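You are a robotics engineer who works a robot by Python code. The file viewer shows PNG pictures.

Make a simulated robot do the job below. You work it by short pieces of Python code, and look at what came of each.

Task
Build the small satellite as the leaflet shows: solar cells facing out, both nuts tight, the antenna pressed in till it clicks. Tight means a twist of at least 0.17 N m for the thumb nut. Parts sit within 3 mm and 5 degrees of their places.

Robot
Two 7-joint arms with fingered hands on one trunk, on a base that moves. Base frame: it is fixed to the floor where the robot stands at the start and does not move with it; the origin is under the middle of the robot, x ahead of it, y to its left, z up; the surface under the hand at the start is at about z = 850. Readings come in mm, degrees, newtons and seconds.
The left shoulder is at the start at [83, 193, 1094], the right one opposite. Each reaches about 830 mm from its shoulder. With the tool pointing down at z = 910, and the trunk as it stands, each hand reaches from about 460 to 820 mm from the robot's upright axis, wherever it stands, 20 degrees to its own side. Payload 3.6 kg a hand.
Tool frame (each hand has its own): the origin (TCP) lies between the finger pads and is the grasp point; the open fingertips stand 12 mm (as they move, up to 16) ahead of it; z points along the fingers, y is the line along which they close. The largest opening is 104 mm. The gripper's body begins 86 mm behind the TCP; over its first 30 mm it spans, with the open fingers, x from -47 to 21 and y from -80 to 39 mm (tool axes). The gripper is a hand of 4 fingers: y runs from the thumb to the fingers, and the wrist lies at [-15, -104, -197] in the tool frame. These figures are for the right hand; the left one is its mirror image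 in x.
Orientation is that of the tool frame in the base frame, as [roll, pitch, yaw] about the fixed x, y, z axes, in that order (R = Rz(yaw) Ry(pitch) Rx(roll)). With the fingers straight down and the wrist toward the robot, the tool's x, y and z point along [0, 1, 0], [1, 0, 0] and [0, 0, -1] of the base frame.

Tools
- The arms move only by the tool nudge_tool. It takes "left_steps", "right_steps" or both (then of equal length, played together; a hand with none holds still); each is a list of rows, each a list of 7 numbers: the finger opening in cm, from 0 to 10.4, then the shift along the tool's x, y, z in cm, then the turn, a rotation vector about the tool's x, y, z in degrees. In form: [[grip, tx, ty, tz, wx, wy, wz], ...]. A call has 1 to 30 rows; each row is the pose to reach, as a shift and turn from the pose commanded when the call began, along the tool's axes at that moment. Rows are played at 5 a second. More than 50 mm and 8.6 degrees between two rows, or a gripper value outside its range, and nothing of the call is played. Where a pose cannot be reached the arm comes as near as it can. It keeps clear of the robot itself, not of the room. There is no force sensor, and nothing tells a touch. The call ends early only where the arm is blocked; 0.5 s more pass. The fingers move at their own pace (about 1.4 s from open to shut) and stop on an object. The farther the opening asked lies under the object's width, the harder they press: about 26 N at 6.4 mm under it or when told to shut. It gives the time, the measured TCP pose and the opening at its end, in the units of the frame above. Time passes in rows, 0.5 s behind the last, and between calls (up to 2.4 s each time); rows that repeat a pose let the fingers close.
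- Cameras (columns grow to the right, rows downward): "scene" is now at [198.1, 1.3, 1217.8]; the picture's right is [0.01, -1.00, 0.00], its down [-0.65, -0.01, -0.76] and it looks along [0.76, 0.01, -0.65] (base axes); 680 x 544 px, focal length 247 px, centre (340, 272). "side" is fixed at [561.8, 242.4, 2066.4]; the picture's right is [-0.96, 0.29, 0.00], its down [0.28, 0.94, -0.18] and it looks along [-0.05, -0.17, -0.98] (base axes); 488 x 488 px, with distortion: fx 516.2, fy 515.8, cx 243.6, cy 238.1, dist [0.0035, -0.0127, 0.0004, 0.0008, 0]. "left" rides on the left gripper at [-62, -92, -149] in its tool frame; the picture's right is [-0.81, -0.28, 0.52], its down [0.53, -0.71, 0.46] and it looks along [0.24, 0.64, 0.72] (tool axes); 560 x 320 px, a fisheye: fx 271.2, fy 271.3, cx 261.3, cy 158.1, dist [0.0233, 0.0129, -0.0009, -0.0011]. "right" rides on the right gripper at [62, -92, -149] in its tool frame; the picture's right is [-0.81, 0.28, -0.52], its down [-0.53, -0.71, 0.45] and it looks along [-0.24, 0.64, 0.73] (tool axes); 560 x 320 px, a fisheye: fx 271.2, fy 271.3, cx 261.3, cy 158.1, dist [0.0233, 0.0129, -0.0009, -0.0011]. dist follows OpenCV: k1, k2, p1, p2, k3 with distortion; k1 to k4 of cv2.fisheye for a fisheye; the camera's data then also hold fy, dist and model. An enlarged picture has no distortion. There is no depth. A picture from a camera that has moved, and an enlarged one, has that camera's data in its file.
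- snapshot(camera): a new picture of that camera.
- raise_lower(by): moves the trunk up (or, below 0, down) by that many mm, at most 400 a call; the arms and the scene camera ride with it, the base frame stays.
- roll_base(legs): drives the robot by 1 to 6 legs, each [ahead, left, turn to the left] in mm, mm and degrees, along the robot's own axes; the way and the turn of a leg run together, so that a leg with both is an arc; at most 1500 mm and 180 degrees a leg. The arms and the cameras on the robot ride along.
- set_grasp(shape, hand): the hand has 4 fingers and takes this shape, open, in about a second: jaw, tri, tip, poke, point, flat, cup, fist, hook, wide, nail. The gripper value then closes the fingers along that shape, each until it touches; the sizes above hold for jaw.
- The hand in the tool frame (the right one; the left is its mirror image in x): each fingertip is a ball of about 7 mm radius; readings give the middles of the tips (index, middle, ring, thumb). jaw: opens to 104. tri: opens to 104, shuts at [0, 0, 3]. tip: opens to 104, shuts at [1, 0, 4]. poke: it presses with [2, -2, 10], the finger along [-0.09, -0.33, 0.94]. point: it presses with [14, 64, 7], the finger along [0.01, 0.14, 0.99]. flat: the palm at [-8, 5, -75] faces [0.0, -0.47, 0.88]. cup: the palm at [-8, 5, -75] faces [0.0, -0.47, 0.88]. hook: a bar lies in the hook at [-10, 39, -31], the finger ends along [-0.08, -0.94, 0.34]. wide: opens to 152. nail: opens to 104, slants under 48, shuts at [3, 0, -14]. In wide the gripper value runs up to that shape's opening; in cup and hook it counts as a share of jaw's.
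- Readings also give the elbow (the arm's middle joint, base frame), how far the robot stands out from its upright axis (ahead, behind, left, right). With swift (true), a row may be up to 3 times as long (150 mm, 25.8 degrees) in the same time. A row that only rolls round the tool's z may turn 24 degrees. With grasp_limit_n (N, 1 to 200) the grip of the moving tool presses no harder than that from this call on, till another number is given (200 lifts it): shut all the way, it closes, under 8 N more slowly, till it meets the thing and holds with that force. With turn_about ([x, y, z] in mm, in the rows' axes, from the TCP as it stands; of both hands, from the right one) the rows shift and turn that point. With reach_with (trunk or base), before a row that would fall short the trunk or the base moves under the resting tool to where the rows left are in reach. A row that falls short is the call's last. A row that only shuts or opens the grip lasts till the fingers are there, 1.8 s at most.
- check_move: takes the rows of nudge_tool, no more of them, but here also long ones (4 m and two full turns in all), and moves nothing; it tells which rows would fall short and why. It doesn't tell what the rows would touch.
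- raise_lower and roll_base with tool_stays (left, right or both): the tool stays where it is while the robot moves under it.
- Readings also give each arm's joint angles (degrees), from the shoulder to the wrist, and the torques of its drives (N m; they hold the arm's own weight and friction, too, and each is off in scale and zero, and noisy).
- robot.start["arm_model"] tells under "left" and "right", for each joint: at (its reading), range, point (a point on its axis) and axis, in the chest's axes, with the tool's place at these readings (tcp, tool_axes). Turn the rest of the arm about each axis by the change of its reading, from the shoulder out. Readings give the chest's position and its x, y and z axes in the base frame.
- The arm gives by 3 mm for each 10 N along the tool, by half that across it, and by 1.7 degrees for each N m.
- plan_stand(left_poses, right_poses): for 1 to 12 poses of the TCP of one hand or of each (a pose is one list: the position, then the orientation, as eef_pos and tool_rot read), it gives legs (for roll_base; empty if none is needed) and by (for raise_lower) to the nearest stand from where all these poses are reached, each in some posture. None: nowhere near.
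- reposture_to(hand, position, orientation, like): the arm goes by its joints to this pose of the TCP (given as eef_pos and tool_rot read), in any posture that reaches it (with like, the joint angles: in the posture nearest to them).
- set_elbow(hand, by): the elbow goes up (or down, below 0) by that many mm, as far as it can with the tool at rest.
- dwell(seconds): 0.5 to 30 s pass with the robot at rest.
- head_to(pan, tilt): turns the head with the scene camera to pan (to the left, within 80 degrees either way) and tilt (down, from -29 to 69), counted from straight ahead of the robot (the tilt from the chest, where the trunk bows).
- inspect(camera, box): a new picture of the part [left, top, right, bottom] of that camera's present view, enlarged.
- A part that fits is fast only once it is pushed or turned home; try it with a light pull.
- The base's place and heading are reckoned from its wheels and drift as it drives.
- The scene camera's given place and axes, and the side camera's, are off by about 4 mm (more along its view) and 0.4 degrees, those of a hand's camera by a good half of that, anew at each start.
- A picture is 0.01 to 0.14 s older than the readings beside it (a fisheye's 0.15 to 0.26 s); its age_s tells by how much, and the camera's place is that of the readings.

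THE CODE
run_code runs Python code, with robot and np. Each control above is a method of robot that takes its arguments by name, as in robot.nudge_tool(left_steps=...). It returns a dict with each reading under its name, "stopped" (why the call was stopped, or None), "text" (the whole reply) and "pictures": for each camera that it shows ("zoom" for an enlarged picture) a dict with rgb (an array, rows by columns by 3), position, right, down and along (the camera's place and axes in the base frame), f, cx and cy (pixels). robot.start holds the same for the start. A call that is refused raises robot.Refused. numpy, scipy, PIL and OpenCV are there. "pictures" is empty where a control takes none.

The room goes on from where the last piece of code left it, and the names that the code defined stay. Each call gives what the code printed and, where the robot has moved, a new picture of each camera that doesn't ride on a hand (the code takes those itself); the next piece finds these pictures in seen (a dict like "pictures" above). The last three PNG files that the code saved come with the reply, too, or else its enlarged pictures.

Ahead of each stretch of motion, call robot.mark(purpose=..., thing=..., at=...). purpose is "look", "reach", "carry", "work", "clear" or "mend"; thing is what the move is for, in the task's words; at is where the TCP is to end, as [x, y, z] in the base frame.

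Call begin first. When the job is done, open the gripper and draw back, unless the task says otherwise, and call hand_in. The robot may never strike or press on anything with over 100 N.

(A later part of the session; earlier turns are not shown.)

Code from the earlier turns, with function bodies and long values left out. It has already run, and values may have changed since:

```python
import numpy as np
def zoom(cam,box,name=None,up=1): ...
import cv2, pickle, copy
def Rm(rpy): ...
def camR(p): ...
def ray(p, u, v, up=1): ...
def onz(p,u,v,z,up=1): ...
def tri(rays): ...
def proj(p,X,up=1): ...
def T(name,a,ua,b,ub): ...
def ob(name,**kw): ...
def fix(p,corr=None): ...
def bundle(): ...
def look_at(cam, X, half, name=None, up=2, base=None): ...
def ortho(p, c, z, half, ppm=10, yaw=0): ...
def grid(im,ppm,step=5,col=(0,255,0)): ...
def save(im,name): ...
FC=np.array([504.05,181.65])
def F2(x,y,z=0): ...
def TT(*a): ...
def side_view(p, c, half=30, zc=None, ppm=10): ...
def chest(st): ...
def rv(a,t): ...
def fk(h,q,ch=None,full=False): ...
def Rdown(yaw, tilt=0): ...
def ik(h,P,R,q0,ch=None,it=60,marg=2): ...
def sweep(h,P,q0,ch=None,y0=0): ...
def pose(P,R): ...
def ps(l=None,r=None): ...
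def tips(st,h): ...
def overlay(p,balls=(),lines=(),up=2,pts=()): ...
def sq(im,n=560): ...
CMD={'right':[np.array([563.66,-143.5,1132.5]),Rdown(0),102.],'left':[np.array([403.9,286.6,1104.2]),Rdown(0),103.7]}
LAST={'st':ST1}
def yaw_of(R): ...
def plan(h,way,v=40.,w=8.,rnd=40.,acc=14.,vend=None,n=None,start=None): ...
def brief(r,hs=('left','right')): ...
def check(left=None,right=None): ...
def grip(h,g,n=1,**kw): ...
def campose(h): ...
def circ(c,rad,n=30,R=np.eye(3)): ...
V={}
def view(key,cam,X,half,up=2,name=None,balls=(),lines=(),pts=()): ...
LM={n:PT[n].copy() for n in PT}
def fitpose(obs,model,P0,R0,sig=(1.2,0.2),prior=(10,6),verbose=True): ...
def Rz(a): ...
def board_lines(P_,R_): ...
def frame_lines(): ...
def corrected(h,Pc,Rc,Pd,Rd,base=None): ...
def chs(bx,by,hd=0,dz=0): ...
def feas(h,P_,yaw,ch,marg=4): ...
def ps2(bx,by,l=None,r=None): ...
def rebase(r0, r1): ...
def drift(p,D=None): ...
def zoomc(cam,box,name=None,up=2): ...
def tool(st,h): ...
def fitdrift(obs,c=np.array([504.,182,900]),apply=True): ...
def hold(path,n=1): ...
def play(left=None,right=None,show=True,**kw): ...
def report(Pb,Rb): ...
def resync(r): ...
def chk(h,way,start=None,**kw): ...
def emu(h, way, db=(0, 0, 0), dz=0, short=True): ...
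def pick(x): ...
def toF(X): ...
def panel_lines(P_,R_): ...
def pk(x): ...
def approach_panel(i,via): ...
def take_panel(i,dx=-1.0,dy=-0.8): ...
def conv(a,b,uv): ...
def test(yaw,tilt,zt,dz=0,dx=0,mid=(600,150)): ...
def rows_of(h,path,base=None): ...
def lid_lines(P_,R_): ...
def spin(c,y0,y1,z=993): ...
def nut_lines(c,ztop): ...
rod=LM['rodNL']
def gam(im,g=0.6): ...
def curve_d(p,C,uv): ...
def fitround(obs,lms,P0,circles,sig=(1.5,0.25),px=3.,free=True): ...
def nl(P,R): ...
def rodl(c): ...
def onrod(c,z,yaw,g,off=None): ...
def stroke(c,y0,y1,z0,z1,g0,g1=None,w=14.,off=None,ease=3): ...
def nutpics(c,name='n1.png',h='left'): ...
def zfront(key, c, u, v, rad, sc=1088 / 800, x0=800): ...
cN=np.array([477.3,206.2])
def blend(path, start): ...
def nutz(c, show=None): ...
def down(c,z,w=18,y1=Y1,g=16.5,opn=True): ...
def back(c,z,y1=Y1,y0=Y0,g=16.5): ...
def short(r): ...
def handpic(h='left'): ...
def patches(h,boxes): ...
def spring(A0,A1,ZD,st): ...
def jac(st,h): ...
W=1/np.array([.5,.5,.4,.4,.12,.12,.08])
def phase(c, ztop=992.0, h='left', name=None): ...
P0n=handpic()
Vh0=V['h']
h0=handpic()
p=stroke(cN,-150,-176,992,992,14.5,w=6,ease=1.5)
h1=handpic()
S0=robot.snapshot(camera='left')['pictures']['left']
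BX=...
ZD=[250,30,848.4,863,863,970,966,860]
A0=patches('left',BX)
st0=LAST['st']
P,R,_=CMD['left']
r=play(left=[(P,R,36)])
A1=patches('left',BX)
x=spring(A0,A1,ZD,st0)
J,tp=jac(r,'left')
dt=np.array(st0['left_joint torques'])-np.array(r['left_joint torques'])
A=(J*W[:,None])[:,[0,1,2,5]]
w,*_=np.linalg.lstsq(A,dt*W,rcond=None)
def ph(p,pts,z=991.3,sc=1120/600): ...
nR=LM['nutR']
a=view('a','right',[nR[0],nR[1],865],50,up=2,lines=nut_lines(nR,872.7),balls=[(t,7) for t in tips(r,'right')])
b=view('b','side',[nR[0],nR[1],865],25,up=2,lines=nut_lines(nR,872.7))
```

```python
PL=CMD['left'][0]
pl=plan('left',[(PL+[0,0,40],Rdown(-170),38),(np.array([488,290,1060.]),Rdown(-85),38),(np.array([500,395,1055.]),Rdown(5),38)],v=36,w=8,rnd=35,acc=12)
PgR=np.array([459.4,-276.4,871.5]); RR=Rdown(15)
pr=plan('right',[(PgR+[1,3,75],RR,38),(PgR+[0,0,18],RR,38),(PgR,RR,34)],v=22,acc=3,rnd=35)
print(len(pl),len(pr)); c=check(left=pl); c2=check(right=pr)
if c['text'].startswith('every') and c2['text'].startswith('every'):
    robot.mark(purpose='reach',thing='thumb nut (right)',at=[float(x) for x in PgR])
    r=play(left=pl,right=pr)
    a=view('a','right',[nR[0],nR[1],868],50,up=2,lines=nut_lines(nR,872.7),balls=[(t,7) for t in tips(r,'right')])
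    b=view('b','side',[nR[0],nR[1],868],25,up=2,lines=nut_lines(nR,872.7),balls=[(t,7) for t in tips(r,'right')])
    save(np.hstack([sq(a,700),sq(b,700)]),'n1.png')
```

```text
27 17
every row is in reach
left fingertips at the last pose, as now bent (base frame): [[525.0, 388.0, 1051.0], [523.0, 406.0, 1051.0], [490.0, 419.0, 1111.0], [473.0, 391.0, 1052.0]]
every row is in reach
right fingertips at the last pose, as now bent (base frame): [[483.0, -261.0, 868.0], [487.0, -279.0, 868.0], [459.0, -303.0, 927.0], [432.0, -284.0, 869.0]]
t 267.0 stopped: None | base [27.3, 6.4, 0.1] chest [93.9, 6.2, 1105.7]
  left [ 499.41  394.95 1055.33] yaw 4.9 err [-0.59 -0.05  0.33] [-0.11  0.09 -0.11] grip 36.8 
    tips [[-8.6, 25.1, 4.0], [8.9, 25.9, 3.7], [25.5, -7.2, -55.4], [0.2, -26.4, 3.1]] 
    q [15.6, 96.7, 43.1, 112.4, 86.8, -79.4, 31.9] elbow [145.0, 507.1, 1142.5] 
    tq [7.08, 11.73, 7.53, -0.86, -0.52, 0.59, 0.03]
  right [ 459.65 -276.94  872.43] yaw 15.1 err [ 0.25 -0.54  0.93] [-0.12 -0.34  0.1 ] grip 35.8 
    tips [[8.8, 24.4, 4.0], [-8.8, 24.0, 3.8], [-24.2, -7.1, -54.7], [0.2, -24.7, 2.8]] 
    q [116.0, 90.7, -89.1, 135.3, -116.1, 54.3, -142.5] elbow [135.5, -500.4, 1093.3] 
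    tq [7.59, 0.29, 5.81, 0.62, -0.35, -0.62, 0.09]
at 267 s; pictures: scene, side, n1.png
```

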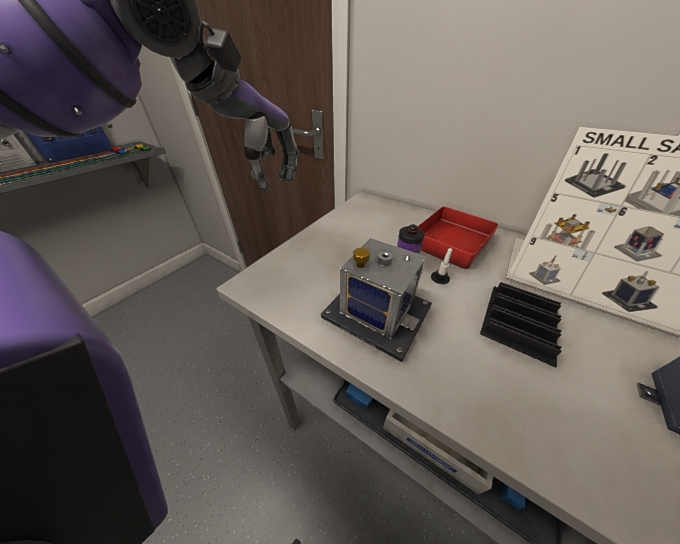

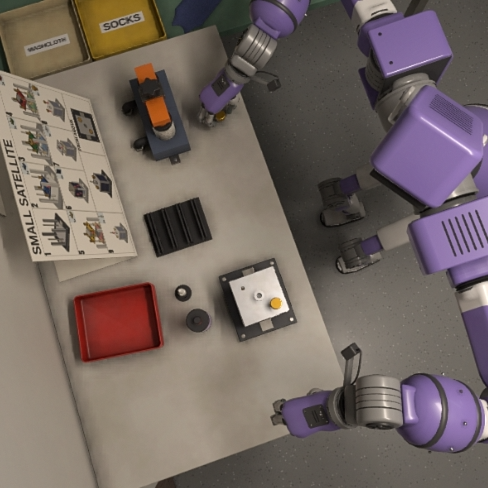

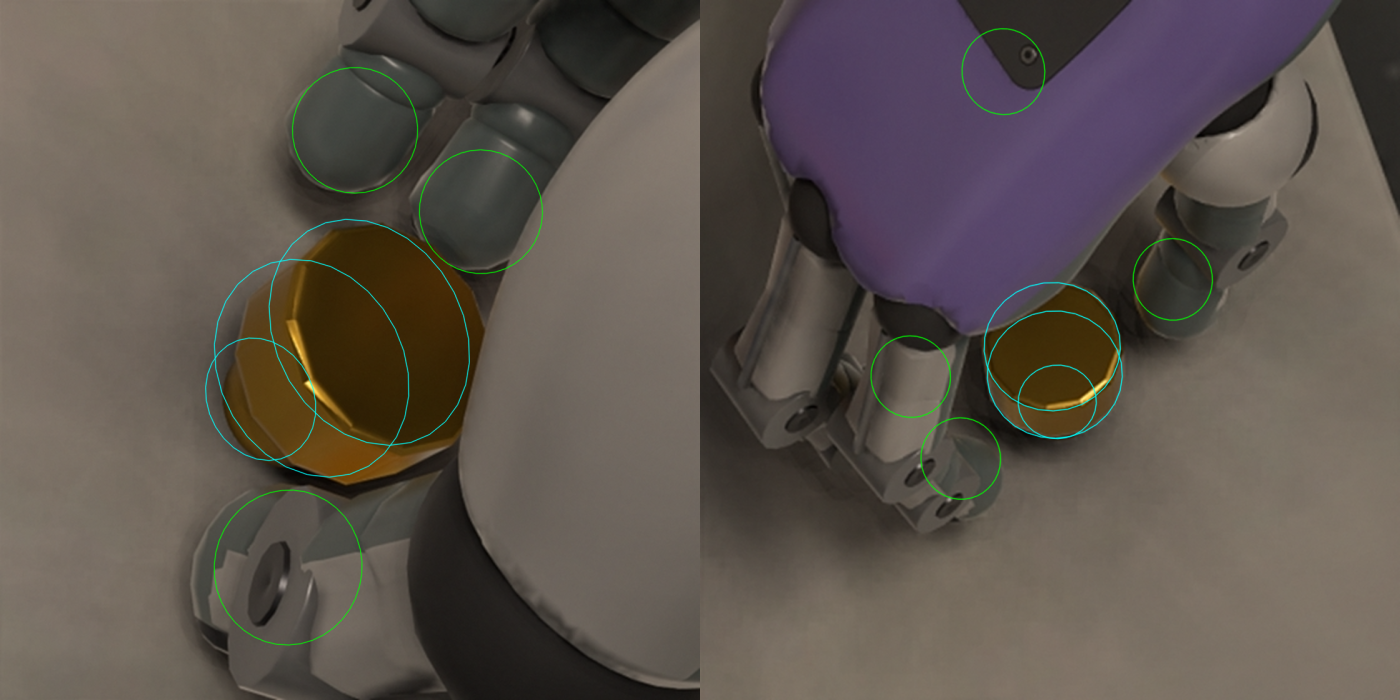

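```python
PgR=PgR+RR@np.array([-1.3,0.3,0.7])
r=play(right=[(PgR,RR,28),(PgR,RR,16.5)],grasp_limit_n=24)
a=view('a','right',[nR[0],nR[1],868],50,up=2,lines=nut_lines(nR,872.7),balls=[(t,7) for t in tips(r,'right')])
save(sq(a,700),'n1.png')
rodF=LM['rodFR']; g=16.5
for yy in (50,60,70):
    PhR=np.array([rodF[0],rodF[1],1007.])
    way=[(PgR+[0,0,60],Rdown(16),g),(np.array([485,-150,1040.]),Rdown(30),g),(PhR+[-6,-45,38],Rdown(yy-2),g),(PhR,Rdown(yy),g)]
    p=plan('right',way,v=40,w=7.5,rnd=55,acc=10)
    print(yy,len(p)); c=check(right=p)
    for y1 in (-30,-50,-70):
        q=stroke(rodF,yy,y1,996,995,g,w=12,off=np.zeros(3)); print('  ',y1,end=' '); c=check(right=p[::3]+[p[-1]]+q)
```

```text
t 268.7 stopped: None | base [27.3, 6.4, 0.1] chest [93.9, 6.2, 1105.7]
  right [ 460.95 -276.54  872.63] yaw 15.1 err [0.92 1.03 1.83] [-0.12 -0.34  0.1 ] grip 18.4 
    tips [[8.7, 15.6, 4.3], [-8.6, 15.6, 2.8], [-26.0, -7.2, -60.7], [1.2, -15.3, 1.6]] 
    q [115.9, 90.7, -89.1, 135.1, -116.1, 54.2, -142.7] elbow [135.5, -500.4, 1093.3] 
    tq [7.46, 0.62, 6.22, 0.64, -0.4, -0.68, 0.1]
50 19
every row is in reach
right fingertips at the last pose, as now bent (base frame): [[534.0, 172.0, 1003.0], [548.0, 161.0, 1004.0], [546.0, 133.0, 1068.0], [520.0, 143.0, 1005.0]]
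   -30 every row is in reach
right fingertips at the last pose, as now bent (base frame): [[549.0, 155.0, 991.0], [540.0, 140.0, 992.0], [513.0, 137.0, 1056.0], [518.0, 164.0, 993.0]]
   -50 every row is in reach
right fingertips at the last pose, as now bent (base frame): [[548.0, 149.0, 991.0], [534.0, 138.0, 992.0], [507.0, 144.0, 1056.0], [522.0, 168.0, 993.0]]
   -70 right hand would fall short: row 19, 20, 21 (row 19: the arm would meet the robot's body; short by 0.0 mm and 7.0 degrees; no clear posture reaches the last pose from here; it does with the base 100.0 mm ahead and 0.0 to the left; it does with the tool turned by [14.0, 5.0, 0.0] degrees about the base axes; with reach_with the robot looks for a place from which the rows are in reach)
right fingertips at the last pose, as now bent (base frame): [[545.0, 144.0, 991.0], [528.0, 138.0, 992.0], [505.0, 153.0, 1056.0], [527.0, 170.0, 993.0]]
60 19
every row is in reach
right fingertips at the last pose, as now bent (base frame): [[531.0, 172.0, 1003.0], [546.0, 163.0, 1004.0], [549.0, 136.0, 1068.0], [522.0, 142.0, 1005.0]]
   -30 every row is in reach
right fingertips at the last pose, as now bent (base frame): [[549.0, 155.0, 991.0], [540.0, 140.0, 992.0], [513.0, 137.0, 1056.0], [518.0, 164.0, 993.0]]
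   -50 every row is in reach
right fingertips at the last pose, as now bent (base frame): [[548.0, 149.0, 991.0], [534.0, 138.0, 992.0], [507.0, 144.0, 1056.0], [522.0, 168.0, 993.0]]
   -70 right hand would fall short: row 20, 21, 22 (row 20: the arm would meet the robot's body; short by 0.0 mm and 7.0 degrees; no clear posture reaches the last pose from here; it does with the base 100.0 mm ahead and 0.0 to the left; it does with the tool turned by [14.0, 5.0, 0.0] degrees about the base axes; with reach_with the robot looks for a place from which the rows are in reach)
right fingertips at the last pose, as now bent (base frame): [[545.0, 144.0, 991.0], [528.0, 138.0, 992.0], [505.0, 153.0, 1056.0], [527.0, 170.0, 993.0]]
70 20
every row is in reach
right fingertips at the last pose, as now bent (base frame): [[528.0, 172.0, 1003.0], [545.0, 166.0, 1004.0], [552.0, 140.0, 1068.0], [525.0, 140.0, 1005.0]]
   -30 every row is in reach
right fingertips at the last pose, as now bent (base frame): [[549.0, 155.0, 991.0], [540.0, 140.0, 992.0], [513.0, 137.0, 1056.0], [518.0, 164.0, 993.0]]
   -50 every row is in reach
right fingertips at the last pose, as now bent (base frame): [[548.0, 149.0, 991.0], [534.0, 138.0, 992.0], [507.0, 144.0, 1056.0], [522.0, 168.0, 993.0]]
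   -70 right hand would fall short: row 21, 22, 23 (row 21: the arm would meet the robot's body; short by 0.0 mm and 7.0 degrees; no clear posture reaches the last pose from here; it does with the base 100.0 mm ahead and 0.0 to the left; it does with the tool turned by [14.0, 5.0, 0.0] degrees about the base axes; with reach_with the robot looks for a place from which the rows are in reach)
right fingertips at the last pose, as now bent (base frame): [[545.0, 144.0, 991.0], [528.0, 138.0, 992.0], [505.0, 153.0, 1056.0], [527.0, 170.0, 993.0]]
at 269 s; pictures: scene, side, n1.png
```

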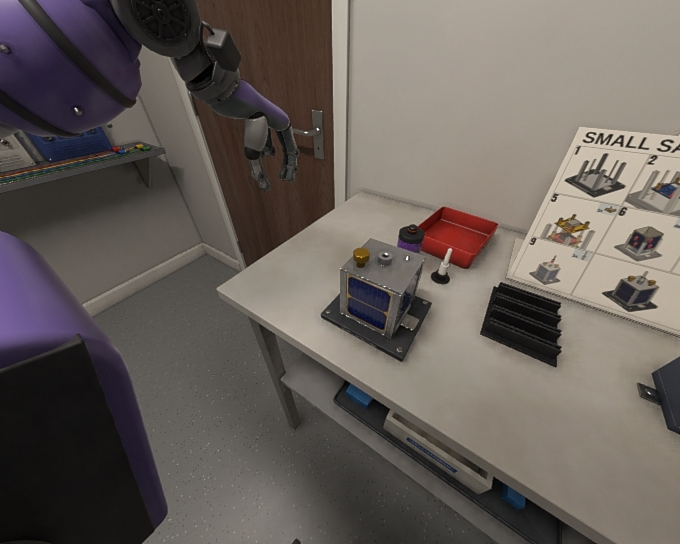

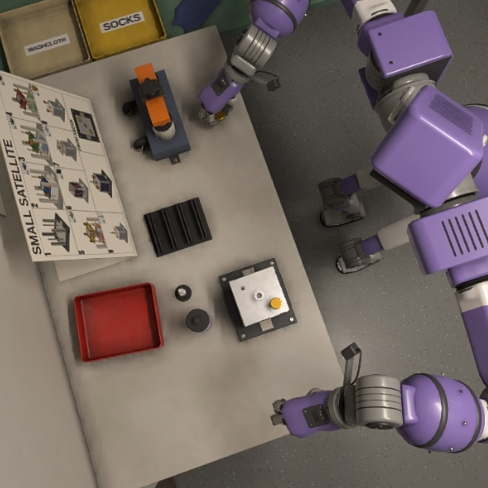

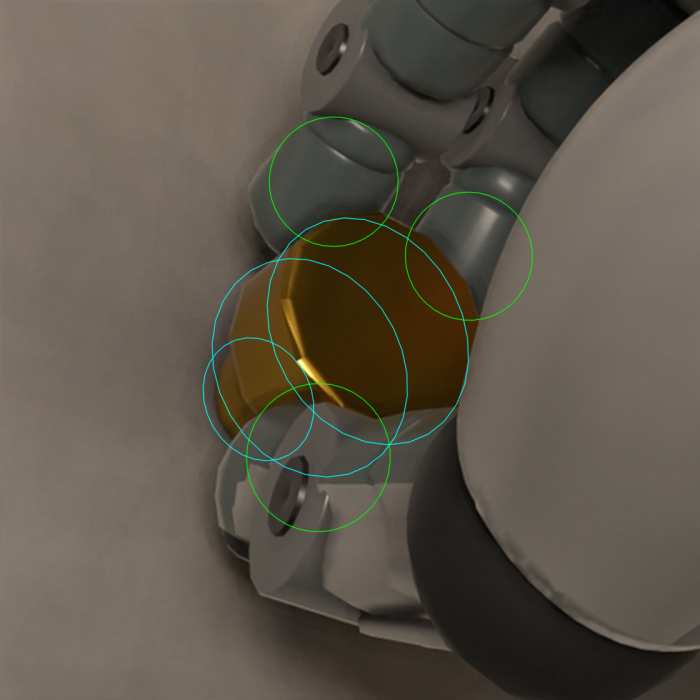

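```python
best=None
for yy in (150,130,110,90,70):
    way=[(PgR+[0,0,60],Rdown(18),g),(np.array([485,-150,1040.]),Rdown(15+(yy-15)*0.42),g),(PhR+[-6,-45,38],Rdown(yy-6),g),(PhR,Rdown(yy),g)]
    p=plan('right',way,v=40,w=8,rnd=55,acc=10)
    q=stroke(rodF,yy,-35,996,995,g,w=14,off=np.zeros(3))
    print(yy,len(p)); c=check(right=p); c2=check(right=p[::3]+[p[-1]]+q)
    if c['text'].startswith('every') and c2['text'].startswith('every'): best=(yy,p); break
print(best[0])
```

```text
150 26
right hand would fall short: row 7, 8, 9, 10, 11, 12, 13, 14, 15, 16, 17, 18, 19, 20, 21, 22, 23, 24, 25, 26 (row 7: joint 7 at its end (1 is at the shoulder); short by 8.0 mm and 3.0 degrees; no clear posture reaches the last pose from here; it does with the base 100.0 mm ahead and 0.0 to the left; it does with the tool turned by [26.0, -15.0, 0.0] degrees about the base axes; with reach_with the robot looks for a place from which the rows are in reach)
right fingertips at the last pose, as now bent (base frame): [[514.0, 155.0, 1003.0], [523.0, 170.0, 1004.0], [550.0, 173.0, 1068.0], [544.0, 146.0, 1005.0]]
right hand would fall short: row 3, 4, 5, 6, 7, 8, 9, 10, 11, 12, 13, 14, 15, 16, 17 (row 3: joint 7 at its end (1 is at the shoulder); short by 8.0 mm and 3.0 degrees; another posture of the arm reaches the last pose; with reach_with the robot looks for a place from which the rows are in reach)
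right fingertips at the last pose, as now bent (base frame): [[549.0, 154.0, 991.0], [538.0, 139.0, 992.0], [511.0, 138.0, 1056.0], [519.0, 165.0, 993.0]]
130 24
right hand would fall short: row 8, 9, 10, 11, 12, 13, 14, 15, 16, 17, 18, 19, 20, 21, 22, 23, 24 (row 8: joint 7 at its end (1 is at the shoulder); short by 17.0 mm and 4.0 degrees; another posture of the arm reaches the last pose; with reach_with the robot looks for a place from which the rows are in reach)
right fingertips at the last pose, as now bent (base frame): [[515.0, 161.0, 1003.0], [528.0, 172.0, 1004.0], [555.0, 166.0, 1068.0], [541.0, 142.0, 1005.0]]
right hand would fall short: row 4, 5, 6, 7, 8, 9, 10, 11, 12, 13, 14, 15 (row 4: joint 7 at its end (1 is at the shoulder); short by 48.0 mm and 14.0 degrees; another posture of the arm reaches the last pose; with reach_with the robot looks for a place from which the rows are in reach)
right fingertips at the last pose, as now bent (base frame): [[549.0, 154.0, 991.0], [538.0, 139.0, 992.0], [511.0, 138.0, 1056.0], [519.0, 165.0, 993.0]]
110 23
right hand would fall short: row 10, 11, 12, 13, 14, 15, 16, 17, 18, 19, 20, 21, 22, 23 (row 10: joint 7 at its end (1 is at the shoulder); short by 10.0 mm and 2.0 degrees; another posture of the arm reaches the last pose; with reach_with the robot looks for a place from which the rows are in reach)
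right fingertips at the last pose, as now bent (base frame): [[518.0, 166.0, 1003.0], [534.0, 172.0, 1004.0], [557.0, 157.0, 1068.0], [536.0, 140.0, 1005.0]]
right hand would fall short: row 4, 5, 6, 7, 8, 9, 10, 11, 12, 13 (row 4: joint 7 at its end (1 is at the shoulder); short by 15.0 mm and 3.0 degrees; another posture of the arm reaches the last pose; with reach_with the robot looks for a place from which the rows are in reach)
right fingertips at the last pose, as now bent (base frame): [[549.0, 154.0, 991.0], [538.0, 139.0, 992.0], [511.0, 138.0, 1056.0], [519.0, 165.0, 993.0]]
90 21
right hand would fall short: row 14, 15, 16, 17, 18, 19, 20, 21 (row 14: joint 7 at its end (1 is at the shoulder); short by 21.0 mm and 3.0 degrees; another posture of the arm reaches the last pose; with reach_with the robot looks for a place from which the rows are in reach)
right fingertips at the last pose, as now bent (base frame): [[522.0, 170.0, 1003.0], [540.0, 170.0, 1004.0], [556.0, 148.0, 1068.0], [530.0, 139.0, 1005.0]]
right hand would fall short: row 6, 7, 8, 9, 10, 11 (row 6: joint 7 at its end (1 is at the shoulder); short by 82.0 mm and 12.0 degrees; another posture of the arm reaches the last pose; with reach_with the robot looks for a place from which the rows are in reach)
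right fingertips at the last pose, as now bent (base frame): [[549.0, 154.0, 991.0], [538.0, 139.0, 992.0], [511.0, 138.0, 1056.0], [519.0, 165.0, 993.0]]
70 20
every row is in reach
right fingertips at the last pose, as now bent (base frame): [[528.0, 172.0, 1003.0], [545.0, 166.0, 1004.0], [552.0, 140.0, 1068.0], [525.0, 140.0, 1005.0]]
every row is in reach
right fingertips at the last pose, as now bent (base frame): [[549.0, 154.0, 991.0], [538.0, 139.0, 992.0], [511.0, 138.0, 1056.0], [519.0, 165.0, 993.0]]
70
at 269 s; pictures: scene, side
```

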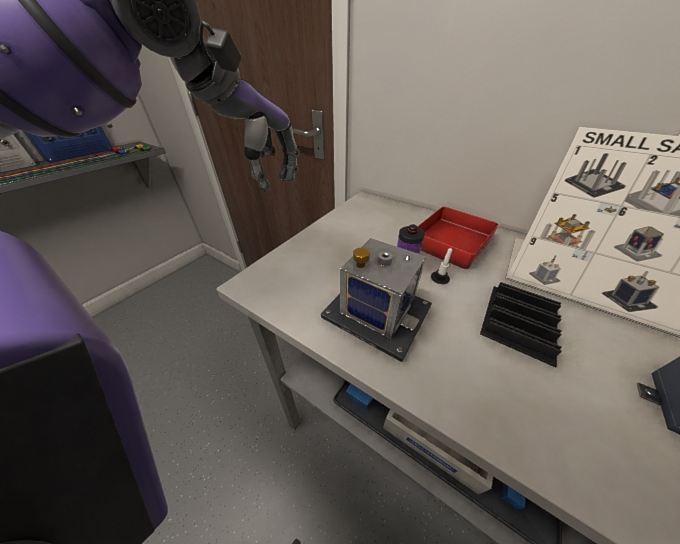

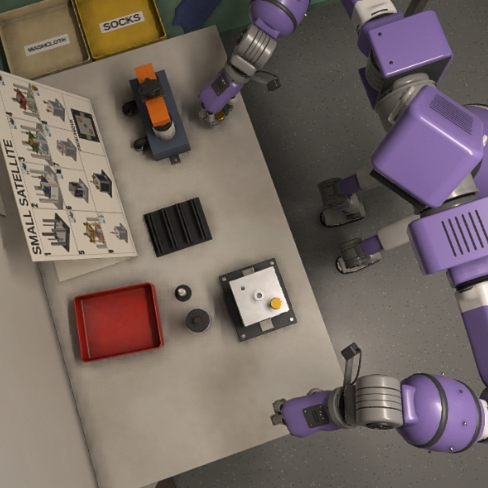

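```python
yy=66
way=[(PgR+[0,0,60],Rdown(16),g),(np.array([485,-150,1040.]),Rdown(34),g),(PhR+[-6,-45,38],Rdown(yy-4),g),(PhR,Rdown(yy),g)]
p=plan('right',way,v=40,w=8,rnd=55,acc=10); c=check(right=p)
if c['text'].startswith('every'):
    robot.mark(purpose='carry',thing='thumb nut (right)',at=[float(x) for x in PhR])
    r=play(right=hold(p,1))
    X=[rodF[0],rodF[1],988]
    a=view('a','right',X,38,up=2); b=view('b','scene',X,20,up=2)
    save(gam(a),'n1.png'); save(gam(b),'n2.png')
```

```text
every row is in reach
right fingertips at the last pose, as now bent (base frame): [[529.0, 172.0, 1003.0], [545.0, 165.0, 1004.0], [551.0, 138.0, 1068.0], [524.0, 141.0, 1005.0]]
t 273.2 stopped: None | base [27.3, 6.4, 0.1] chest [94.0, 6.2, 1105.2]
  right [ 531.69  155.35 1007.73] yaw 66.0 err [-0.4  -0.28  0.73] [ 0.05 -0.13 -0.01] grip 18.5 
    tips [[8.7, 15.6, 4.3], [-8.6, 15.6, 2.8], [-24.9, -3.9, -65.0], [0.0, -17.3, 2.6]] 
    q [132.2, 11.0, -81.8, 88.3, -89.7, 63.9, -166.0] elbow [416.9, -220.6, 1147.1] 
    tq [17.95, -0.58, 7.44, -0.72, -0.05, -0.76, 0.05]
at 273 s; pictures: scene, side, n1.png, n2.png
```

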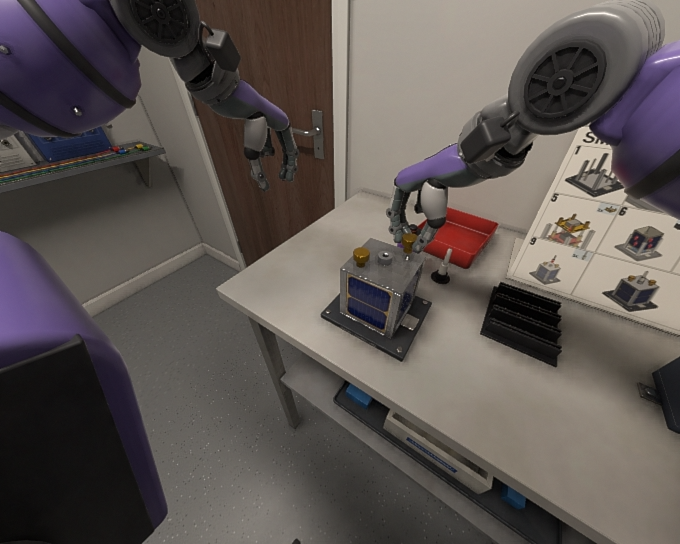

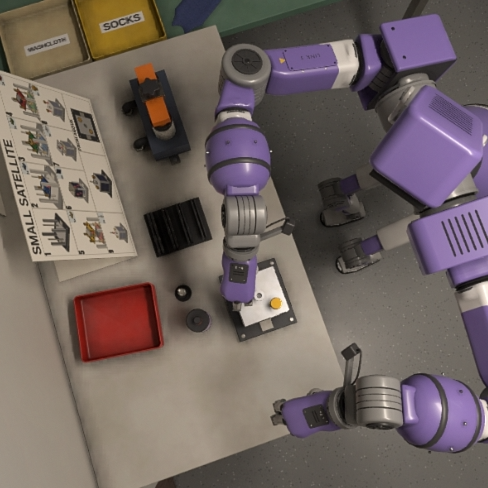

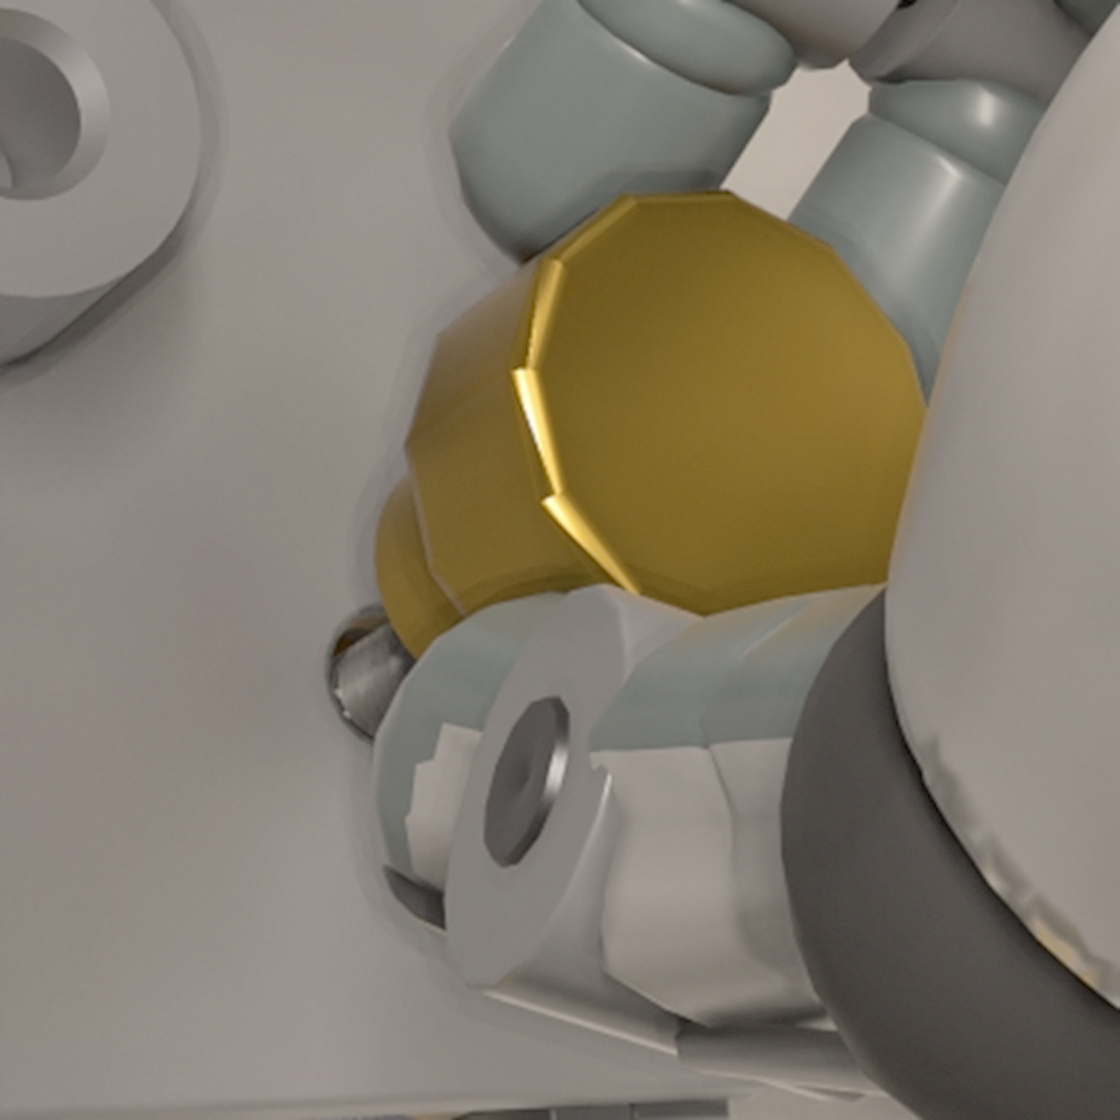

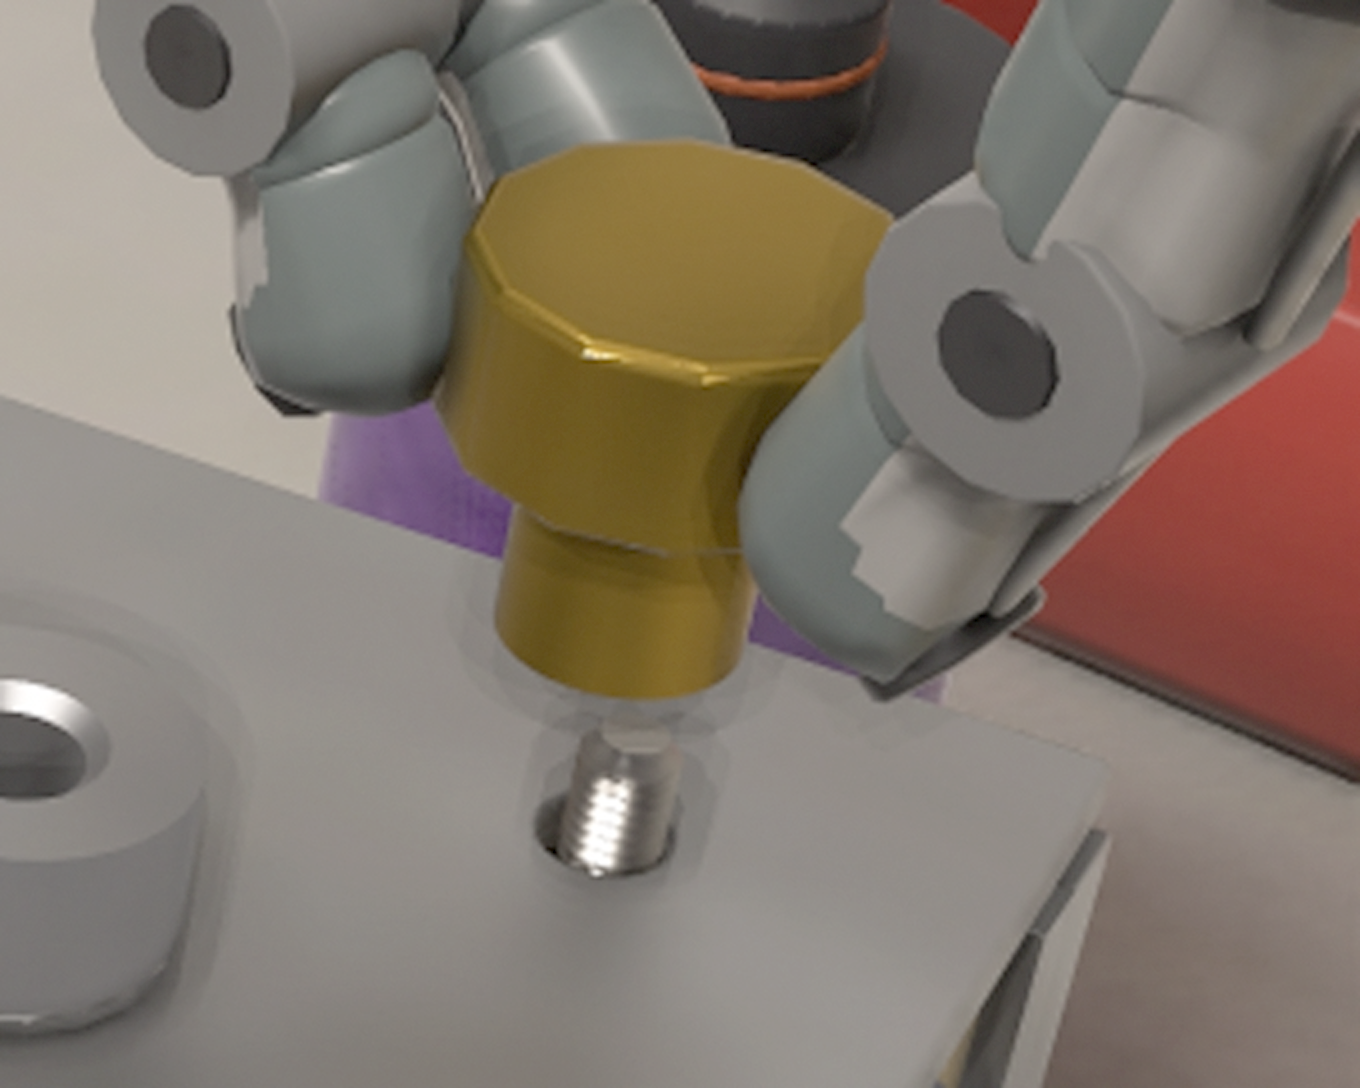

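```python
NC={'top':(24.0,12.5),'hb':(13.0,12.5),'sb':(0.5,7.)}
obs={'a':{'top':[(620,196),(727,190),(831,245),(908,345),(540,260),(513,372),(543,501)],'hb':[(440,335),(406,445),(432,570)],'sb':[(385,503),(375,560),(389,620),(415,657)]},
     'b':{'top':[(467,238),(497,180),(578,145),(690,141),(803,165),(892,215),(497,303),(585,358),(705,386)],'hb':[(435,402),(465,470),(550,525),(668,553)],'sb':[(496,615),(520,660),(570,686),(640,698),(700,690),(740,660)]}}
boss=np.r_[FC[:2],980.8]
lms={'b':[(LM['rodFR'],(637,736)),(boss,(17,741))],'a':[(boss,(17,108)),(np.r_[rodF[:2],967.3],(385,690))]}
Pn,Rn=fitround(obs,lms,np.r_[rodF[:2],985.],NC)
save(np.hstack([sq(gam(overlay(V[k+'*'],lines=nl(Pn,Rn)+rodl(rodF)+[circ(boss,11),circ(boss,5.5)])),800) for k in 'ab']),'n1.png')
print('in tool (cmd): bottom',CMD['right'][1].T@(Pn-CMD['right'][0]),'head',CMD['right'][1].T@(Pn+Rn@[0,0,19]-CMD['right'][0]))
```

```text
a shift [-0.81  1.54  0.31] rot [0.06 0.03 0.08]
b shift [-0.19  0.09 -0.3 ] rot [-0.09  0.05 -0.26]
P [530.35 157.34 984.01] tilt [-0.93  0.85] sd [0.38 0.24 0.39 0.57 0.8 ] dr [ 0.04 -0.1   0.55]
big [('b', 'sb', 5.3), ('b', 'sb', -5.0), ('b', 'sb', -5.5), ('b', 'sb', -4.0), ('b', 'sb', 8.5)]
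in tool (cmd): bottom [ 2.29  0.86 22.99] head [2.16 1.26 4.  ]
at 273 s; pictures: n1.png
```

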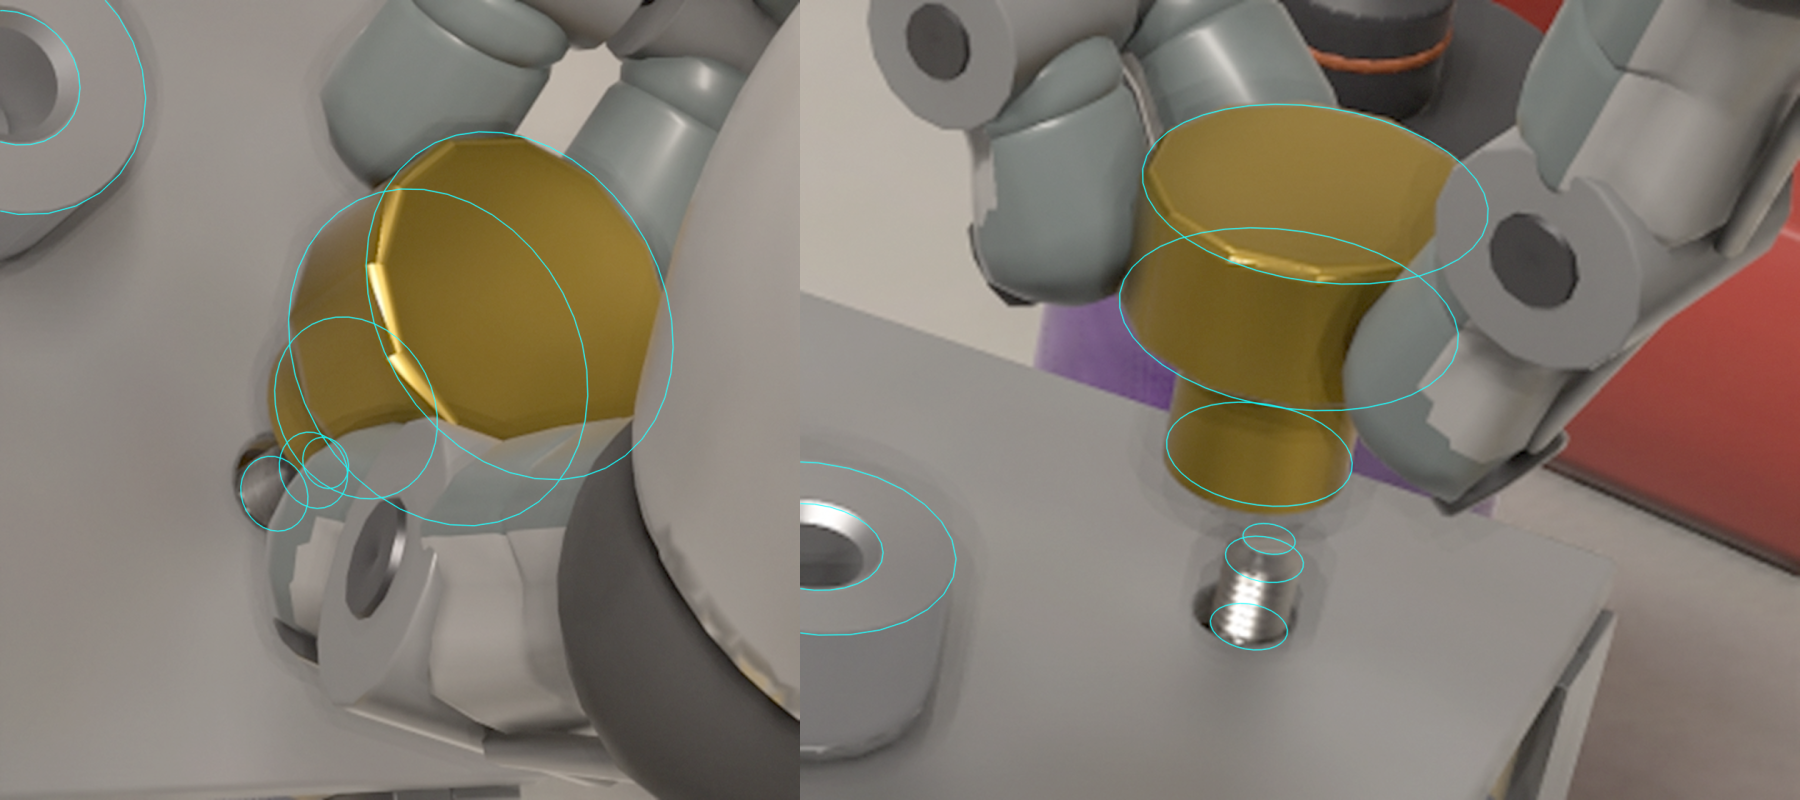

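```python
cF=np.array([533.7,154.05]); OFF=np.array([0,0.3,0])
P1=onrod(cF,995.5,66,16.5)
robot.mark(purpose='carry',thing='thumb nut (right)',at=[float(x) for x in P1[0]])
p=plan('right',[onrod(cF,1003,66,16.5),P1],v=4,acc=3,rnd=2)
r=play(right=hold(p,1))
nutpics(rodF,h='right'); print(nutz(rodF))
```

```text
t 274.3 stopped: None | base [27.3, 6.4, 0.1] chest [94.0, 6.1, 1105.2]
  right [531.89 154.15 996.73] yaw 66.0 err [-1.69  0.37  1.23] [ 0.14 -0.17 -0.01] grip 18.5 
    tips [[8.8, 13.8, 3.7], [-8.6, 15.6, 2.8], [-24.9, -3.9, -65.0], [0.0, -17.3, 2.6]] 
    q [131.1, 11.6, -82.4, 89.1, -90.7, 63.0, -165.8] elbow [420.4, -223.8, 1142.0] 
    tq [17.85, -0.76, 7.06, -0.35, -0.32, -0.98, 0.15]
[972.65 972.65 972.6  972.3  972.45]
at 274 s; pictures: scene, side, n1.png
```

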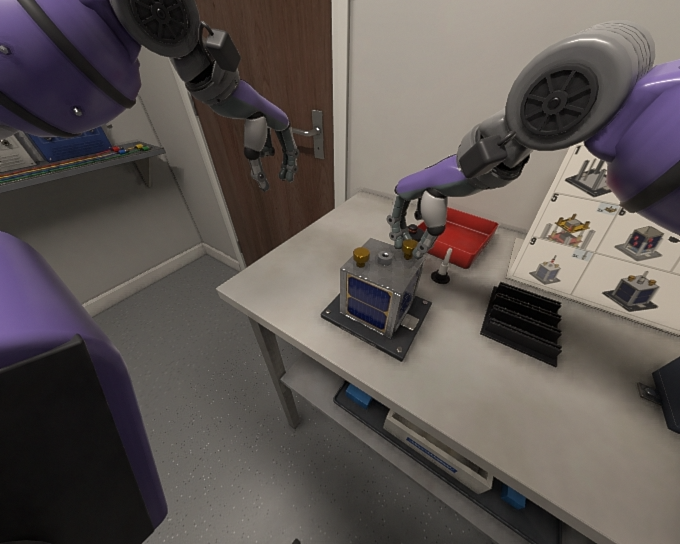

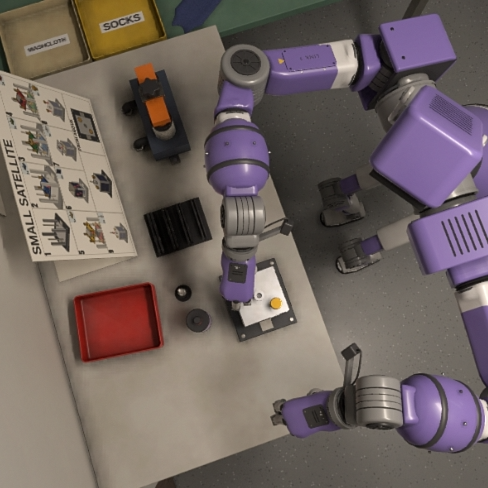

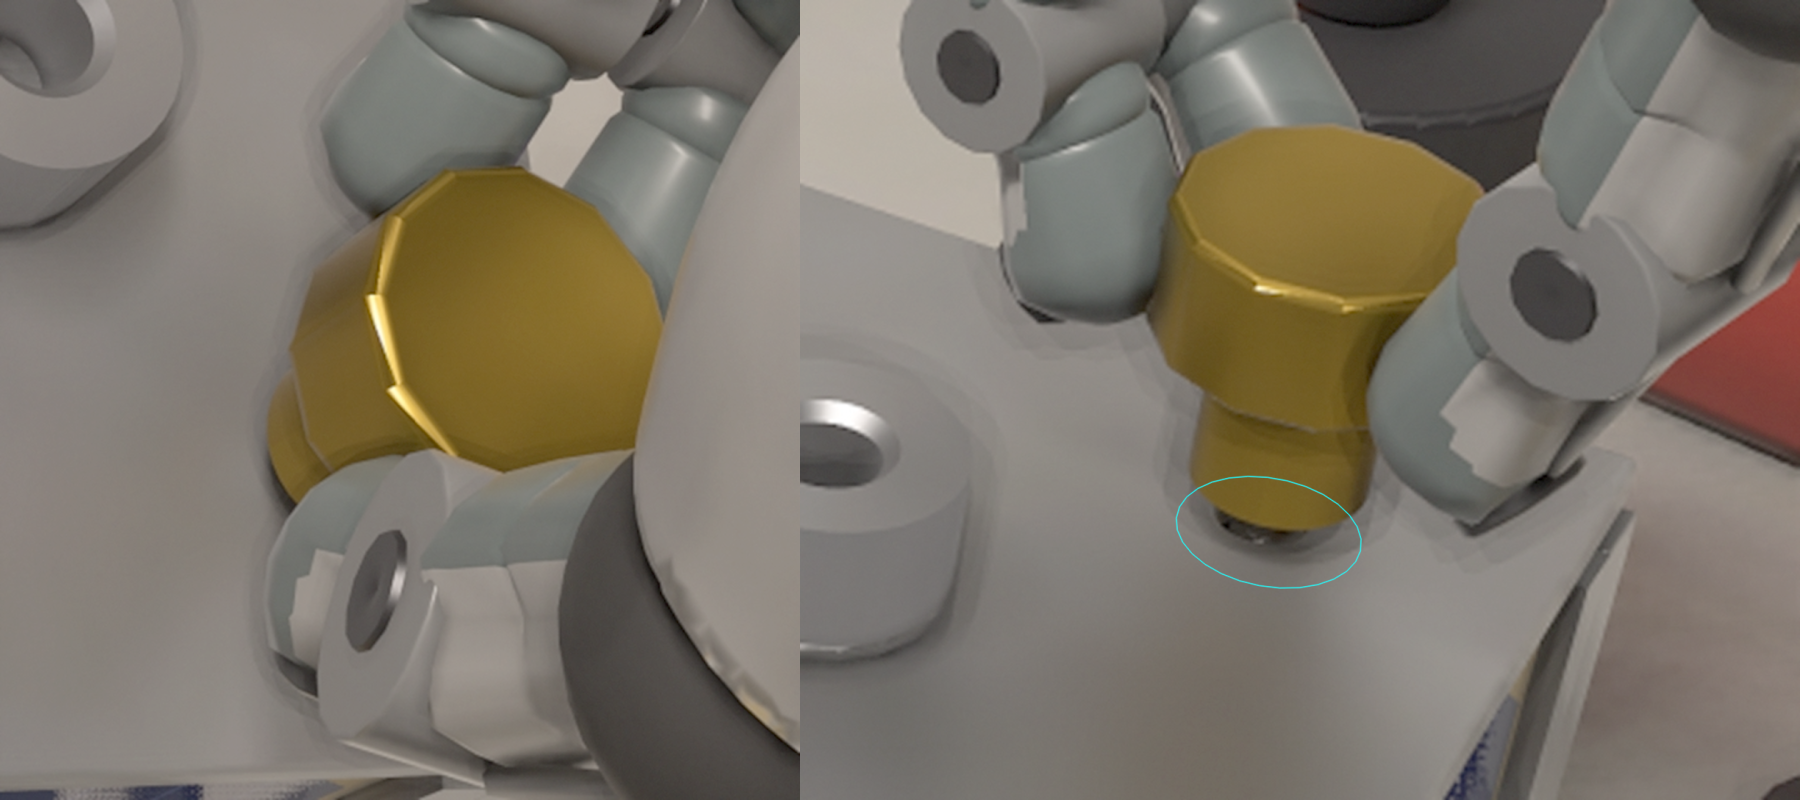

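```python
p=stroke(cF,66,-40,995,993.7,16.5,w=12); c=check(right=p)
if c['text'].startswith('every'):
    robot.mark(purpose='work',thing='thumb nut (right)',at=[float(x) for x in p[-1][0]])
    r=play(right=p+[onrod(cF,995,-40,36)])
    nutpics(rodF,h='right'); print(nutz(rodF))
```

```text
every row is in reach
right fingertips at the last pose, as now bent (base frame): [[549.0, 151.0, 990.0], [538.0, 137.0, 991.0], [513.0, 137.0, 1059.0], [519.0, 164.0, 991.0]]
t 277.4 stopped: None | base [27.3, 6.4, 0.1] chest [94.9, 5.9, 1104.6]
  right [531.89 155.15 996.73] yaw -40.0 err [-1.58  0.91  1.73] [-0.19 -0.23 -0.01] grip 19.6 
    tips [[9.1, 17.0, 3.8], [-9.3, 18.6, 3.4], [-24.7, -5.0, -62.5], [-0.7, -18.8, 3.0]] 
    q [143.6, -16.0, -94.9, 69.5, -99.4, 107.6, -60.1] elbow [385.8, -72.1, 1193.8] 
    tq [15.74, 3.24, 4.85, -1.32, -0.53, 0.06, 0.04]
[972.45 972.6  972.75 971.75 972.35]
at 278 s; pictures: scene, side, n1.png
```

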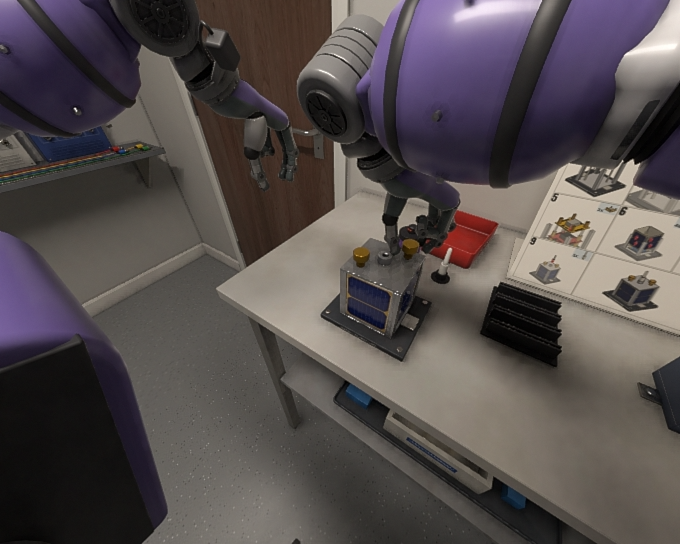

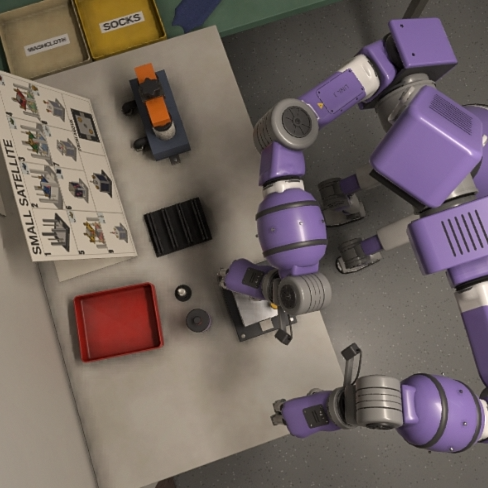

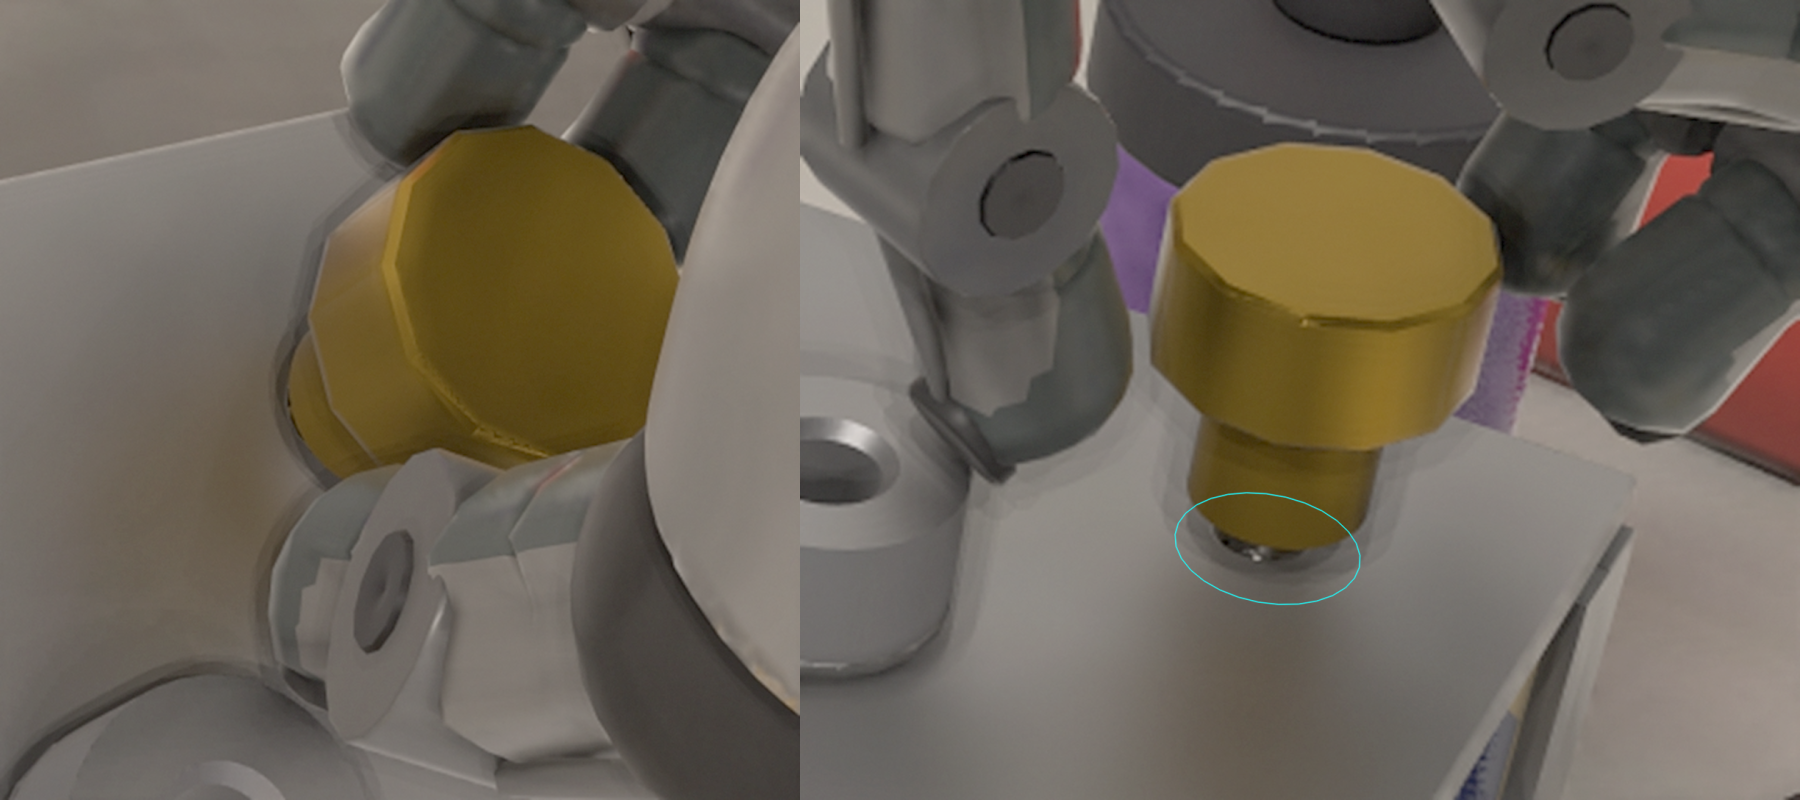

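```python
PR=CMD['right'][0]
pr=plan('right',[(PR+[0,0,50],Rdown(-36),38),(np.array([505,-20,1075.]),Rdown(-5),40),(np.array([470,-200,1065.]),Rdown(15),40)],v=40,w=8,rnd=40,acc=10)
pr=[tuple(CMD['right'])]+pr
OFF=np.array([-0.5,0,0]); cF=np.array([533.3,154.2])
T=onrod(cF,995.5,90,34)
pl=plan('left',[(np.array([522,250,1055.]),Rdown(58),37),(T[0]+[0,3,42],Rdown(88),37),T],v=32,w=7,rnd=35,acc=6)
pl=[tuple(CMD['left'])]*7+pl
print(len(pl),len(pr))
N=max(len(pl),len(pr)); prr=pr+[pr[-1]]*(N-len(pr))
print('least gap of the TCPs',min(np.linalg.norm(a_[0]-b_[0]) for a_,b_ in zip(pl,prr)))
c=check(left=pl,right=prr)
if c['text'].startswith('every'):
    robot.mark(purpose='reach',thing='thumb nut (right)',at=[float(x) for x in T[0]])
    r=play(left=pl,right=prr)
    nutpics(rodF); print(nutz(rodF)); save(handpic(),'n2.png')
    c=check(left=stroke(cF,90,-195,995.5,995,16.5,w=18))
```

```text
28 18
least gap of the TCPs 246.20611960511013
left hand would fall short: row 23, 24, 25, 26, 27, 28 (row 23: joint 2, 6 at its end (1 is at the shoulder); short by 17.0 mm and 6.0 degrees; the last pose is in reach with the trunk moved by 200.0 mm; with reach_with the robot looks for a place from which the rows are in reach)
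left fingertips at the last pose, as now bent (base frame): [[541.0, 180.0, 991.0], [523.0, 180.0, 991.0], [507.0, 147.0, 1050.0], [532.0, 127.0, 992.0]]
right fingertips at the last pose, as now bent (base frame): [[491.0, -186.0, 1061.0], [496.0, -203.0, 1061.0], [470.0, -227.0, 1123.0], [447.0, -207.0, 1062.0]]
at 278 s; pictures: scene, side
```

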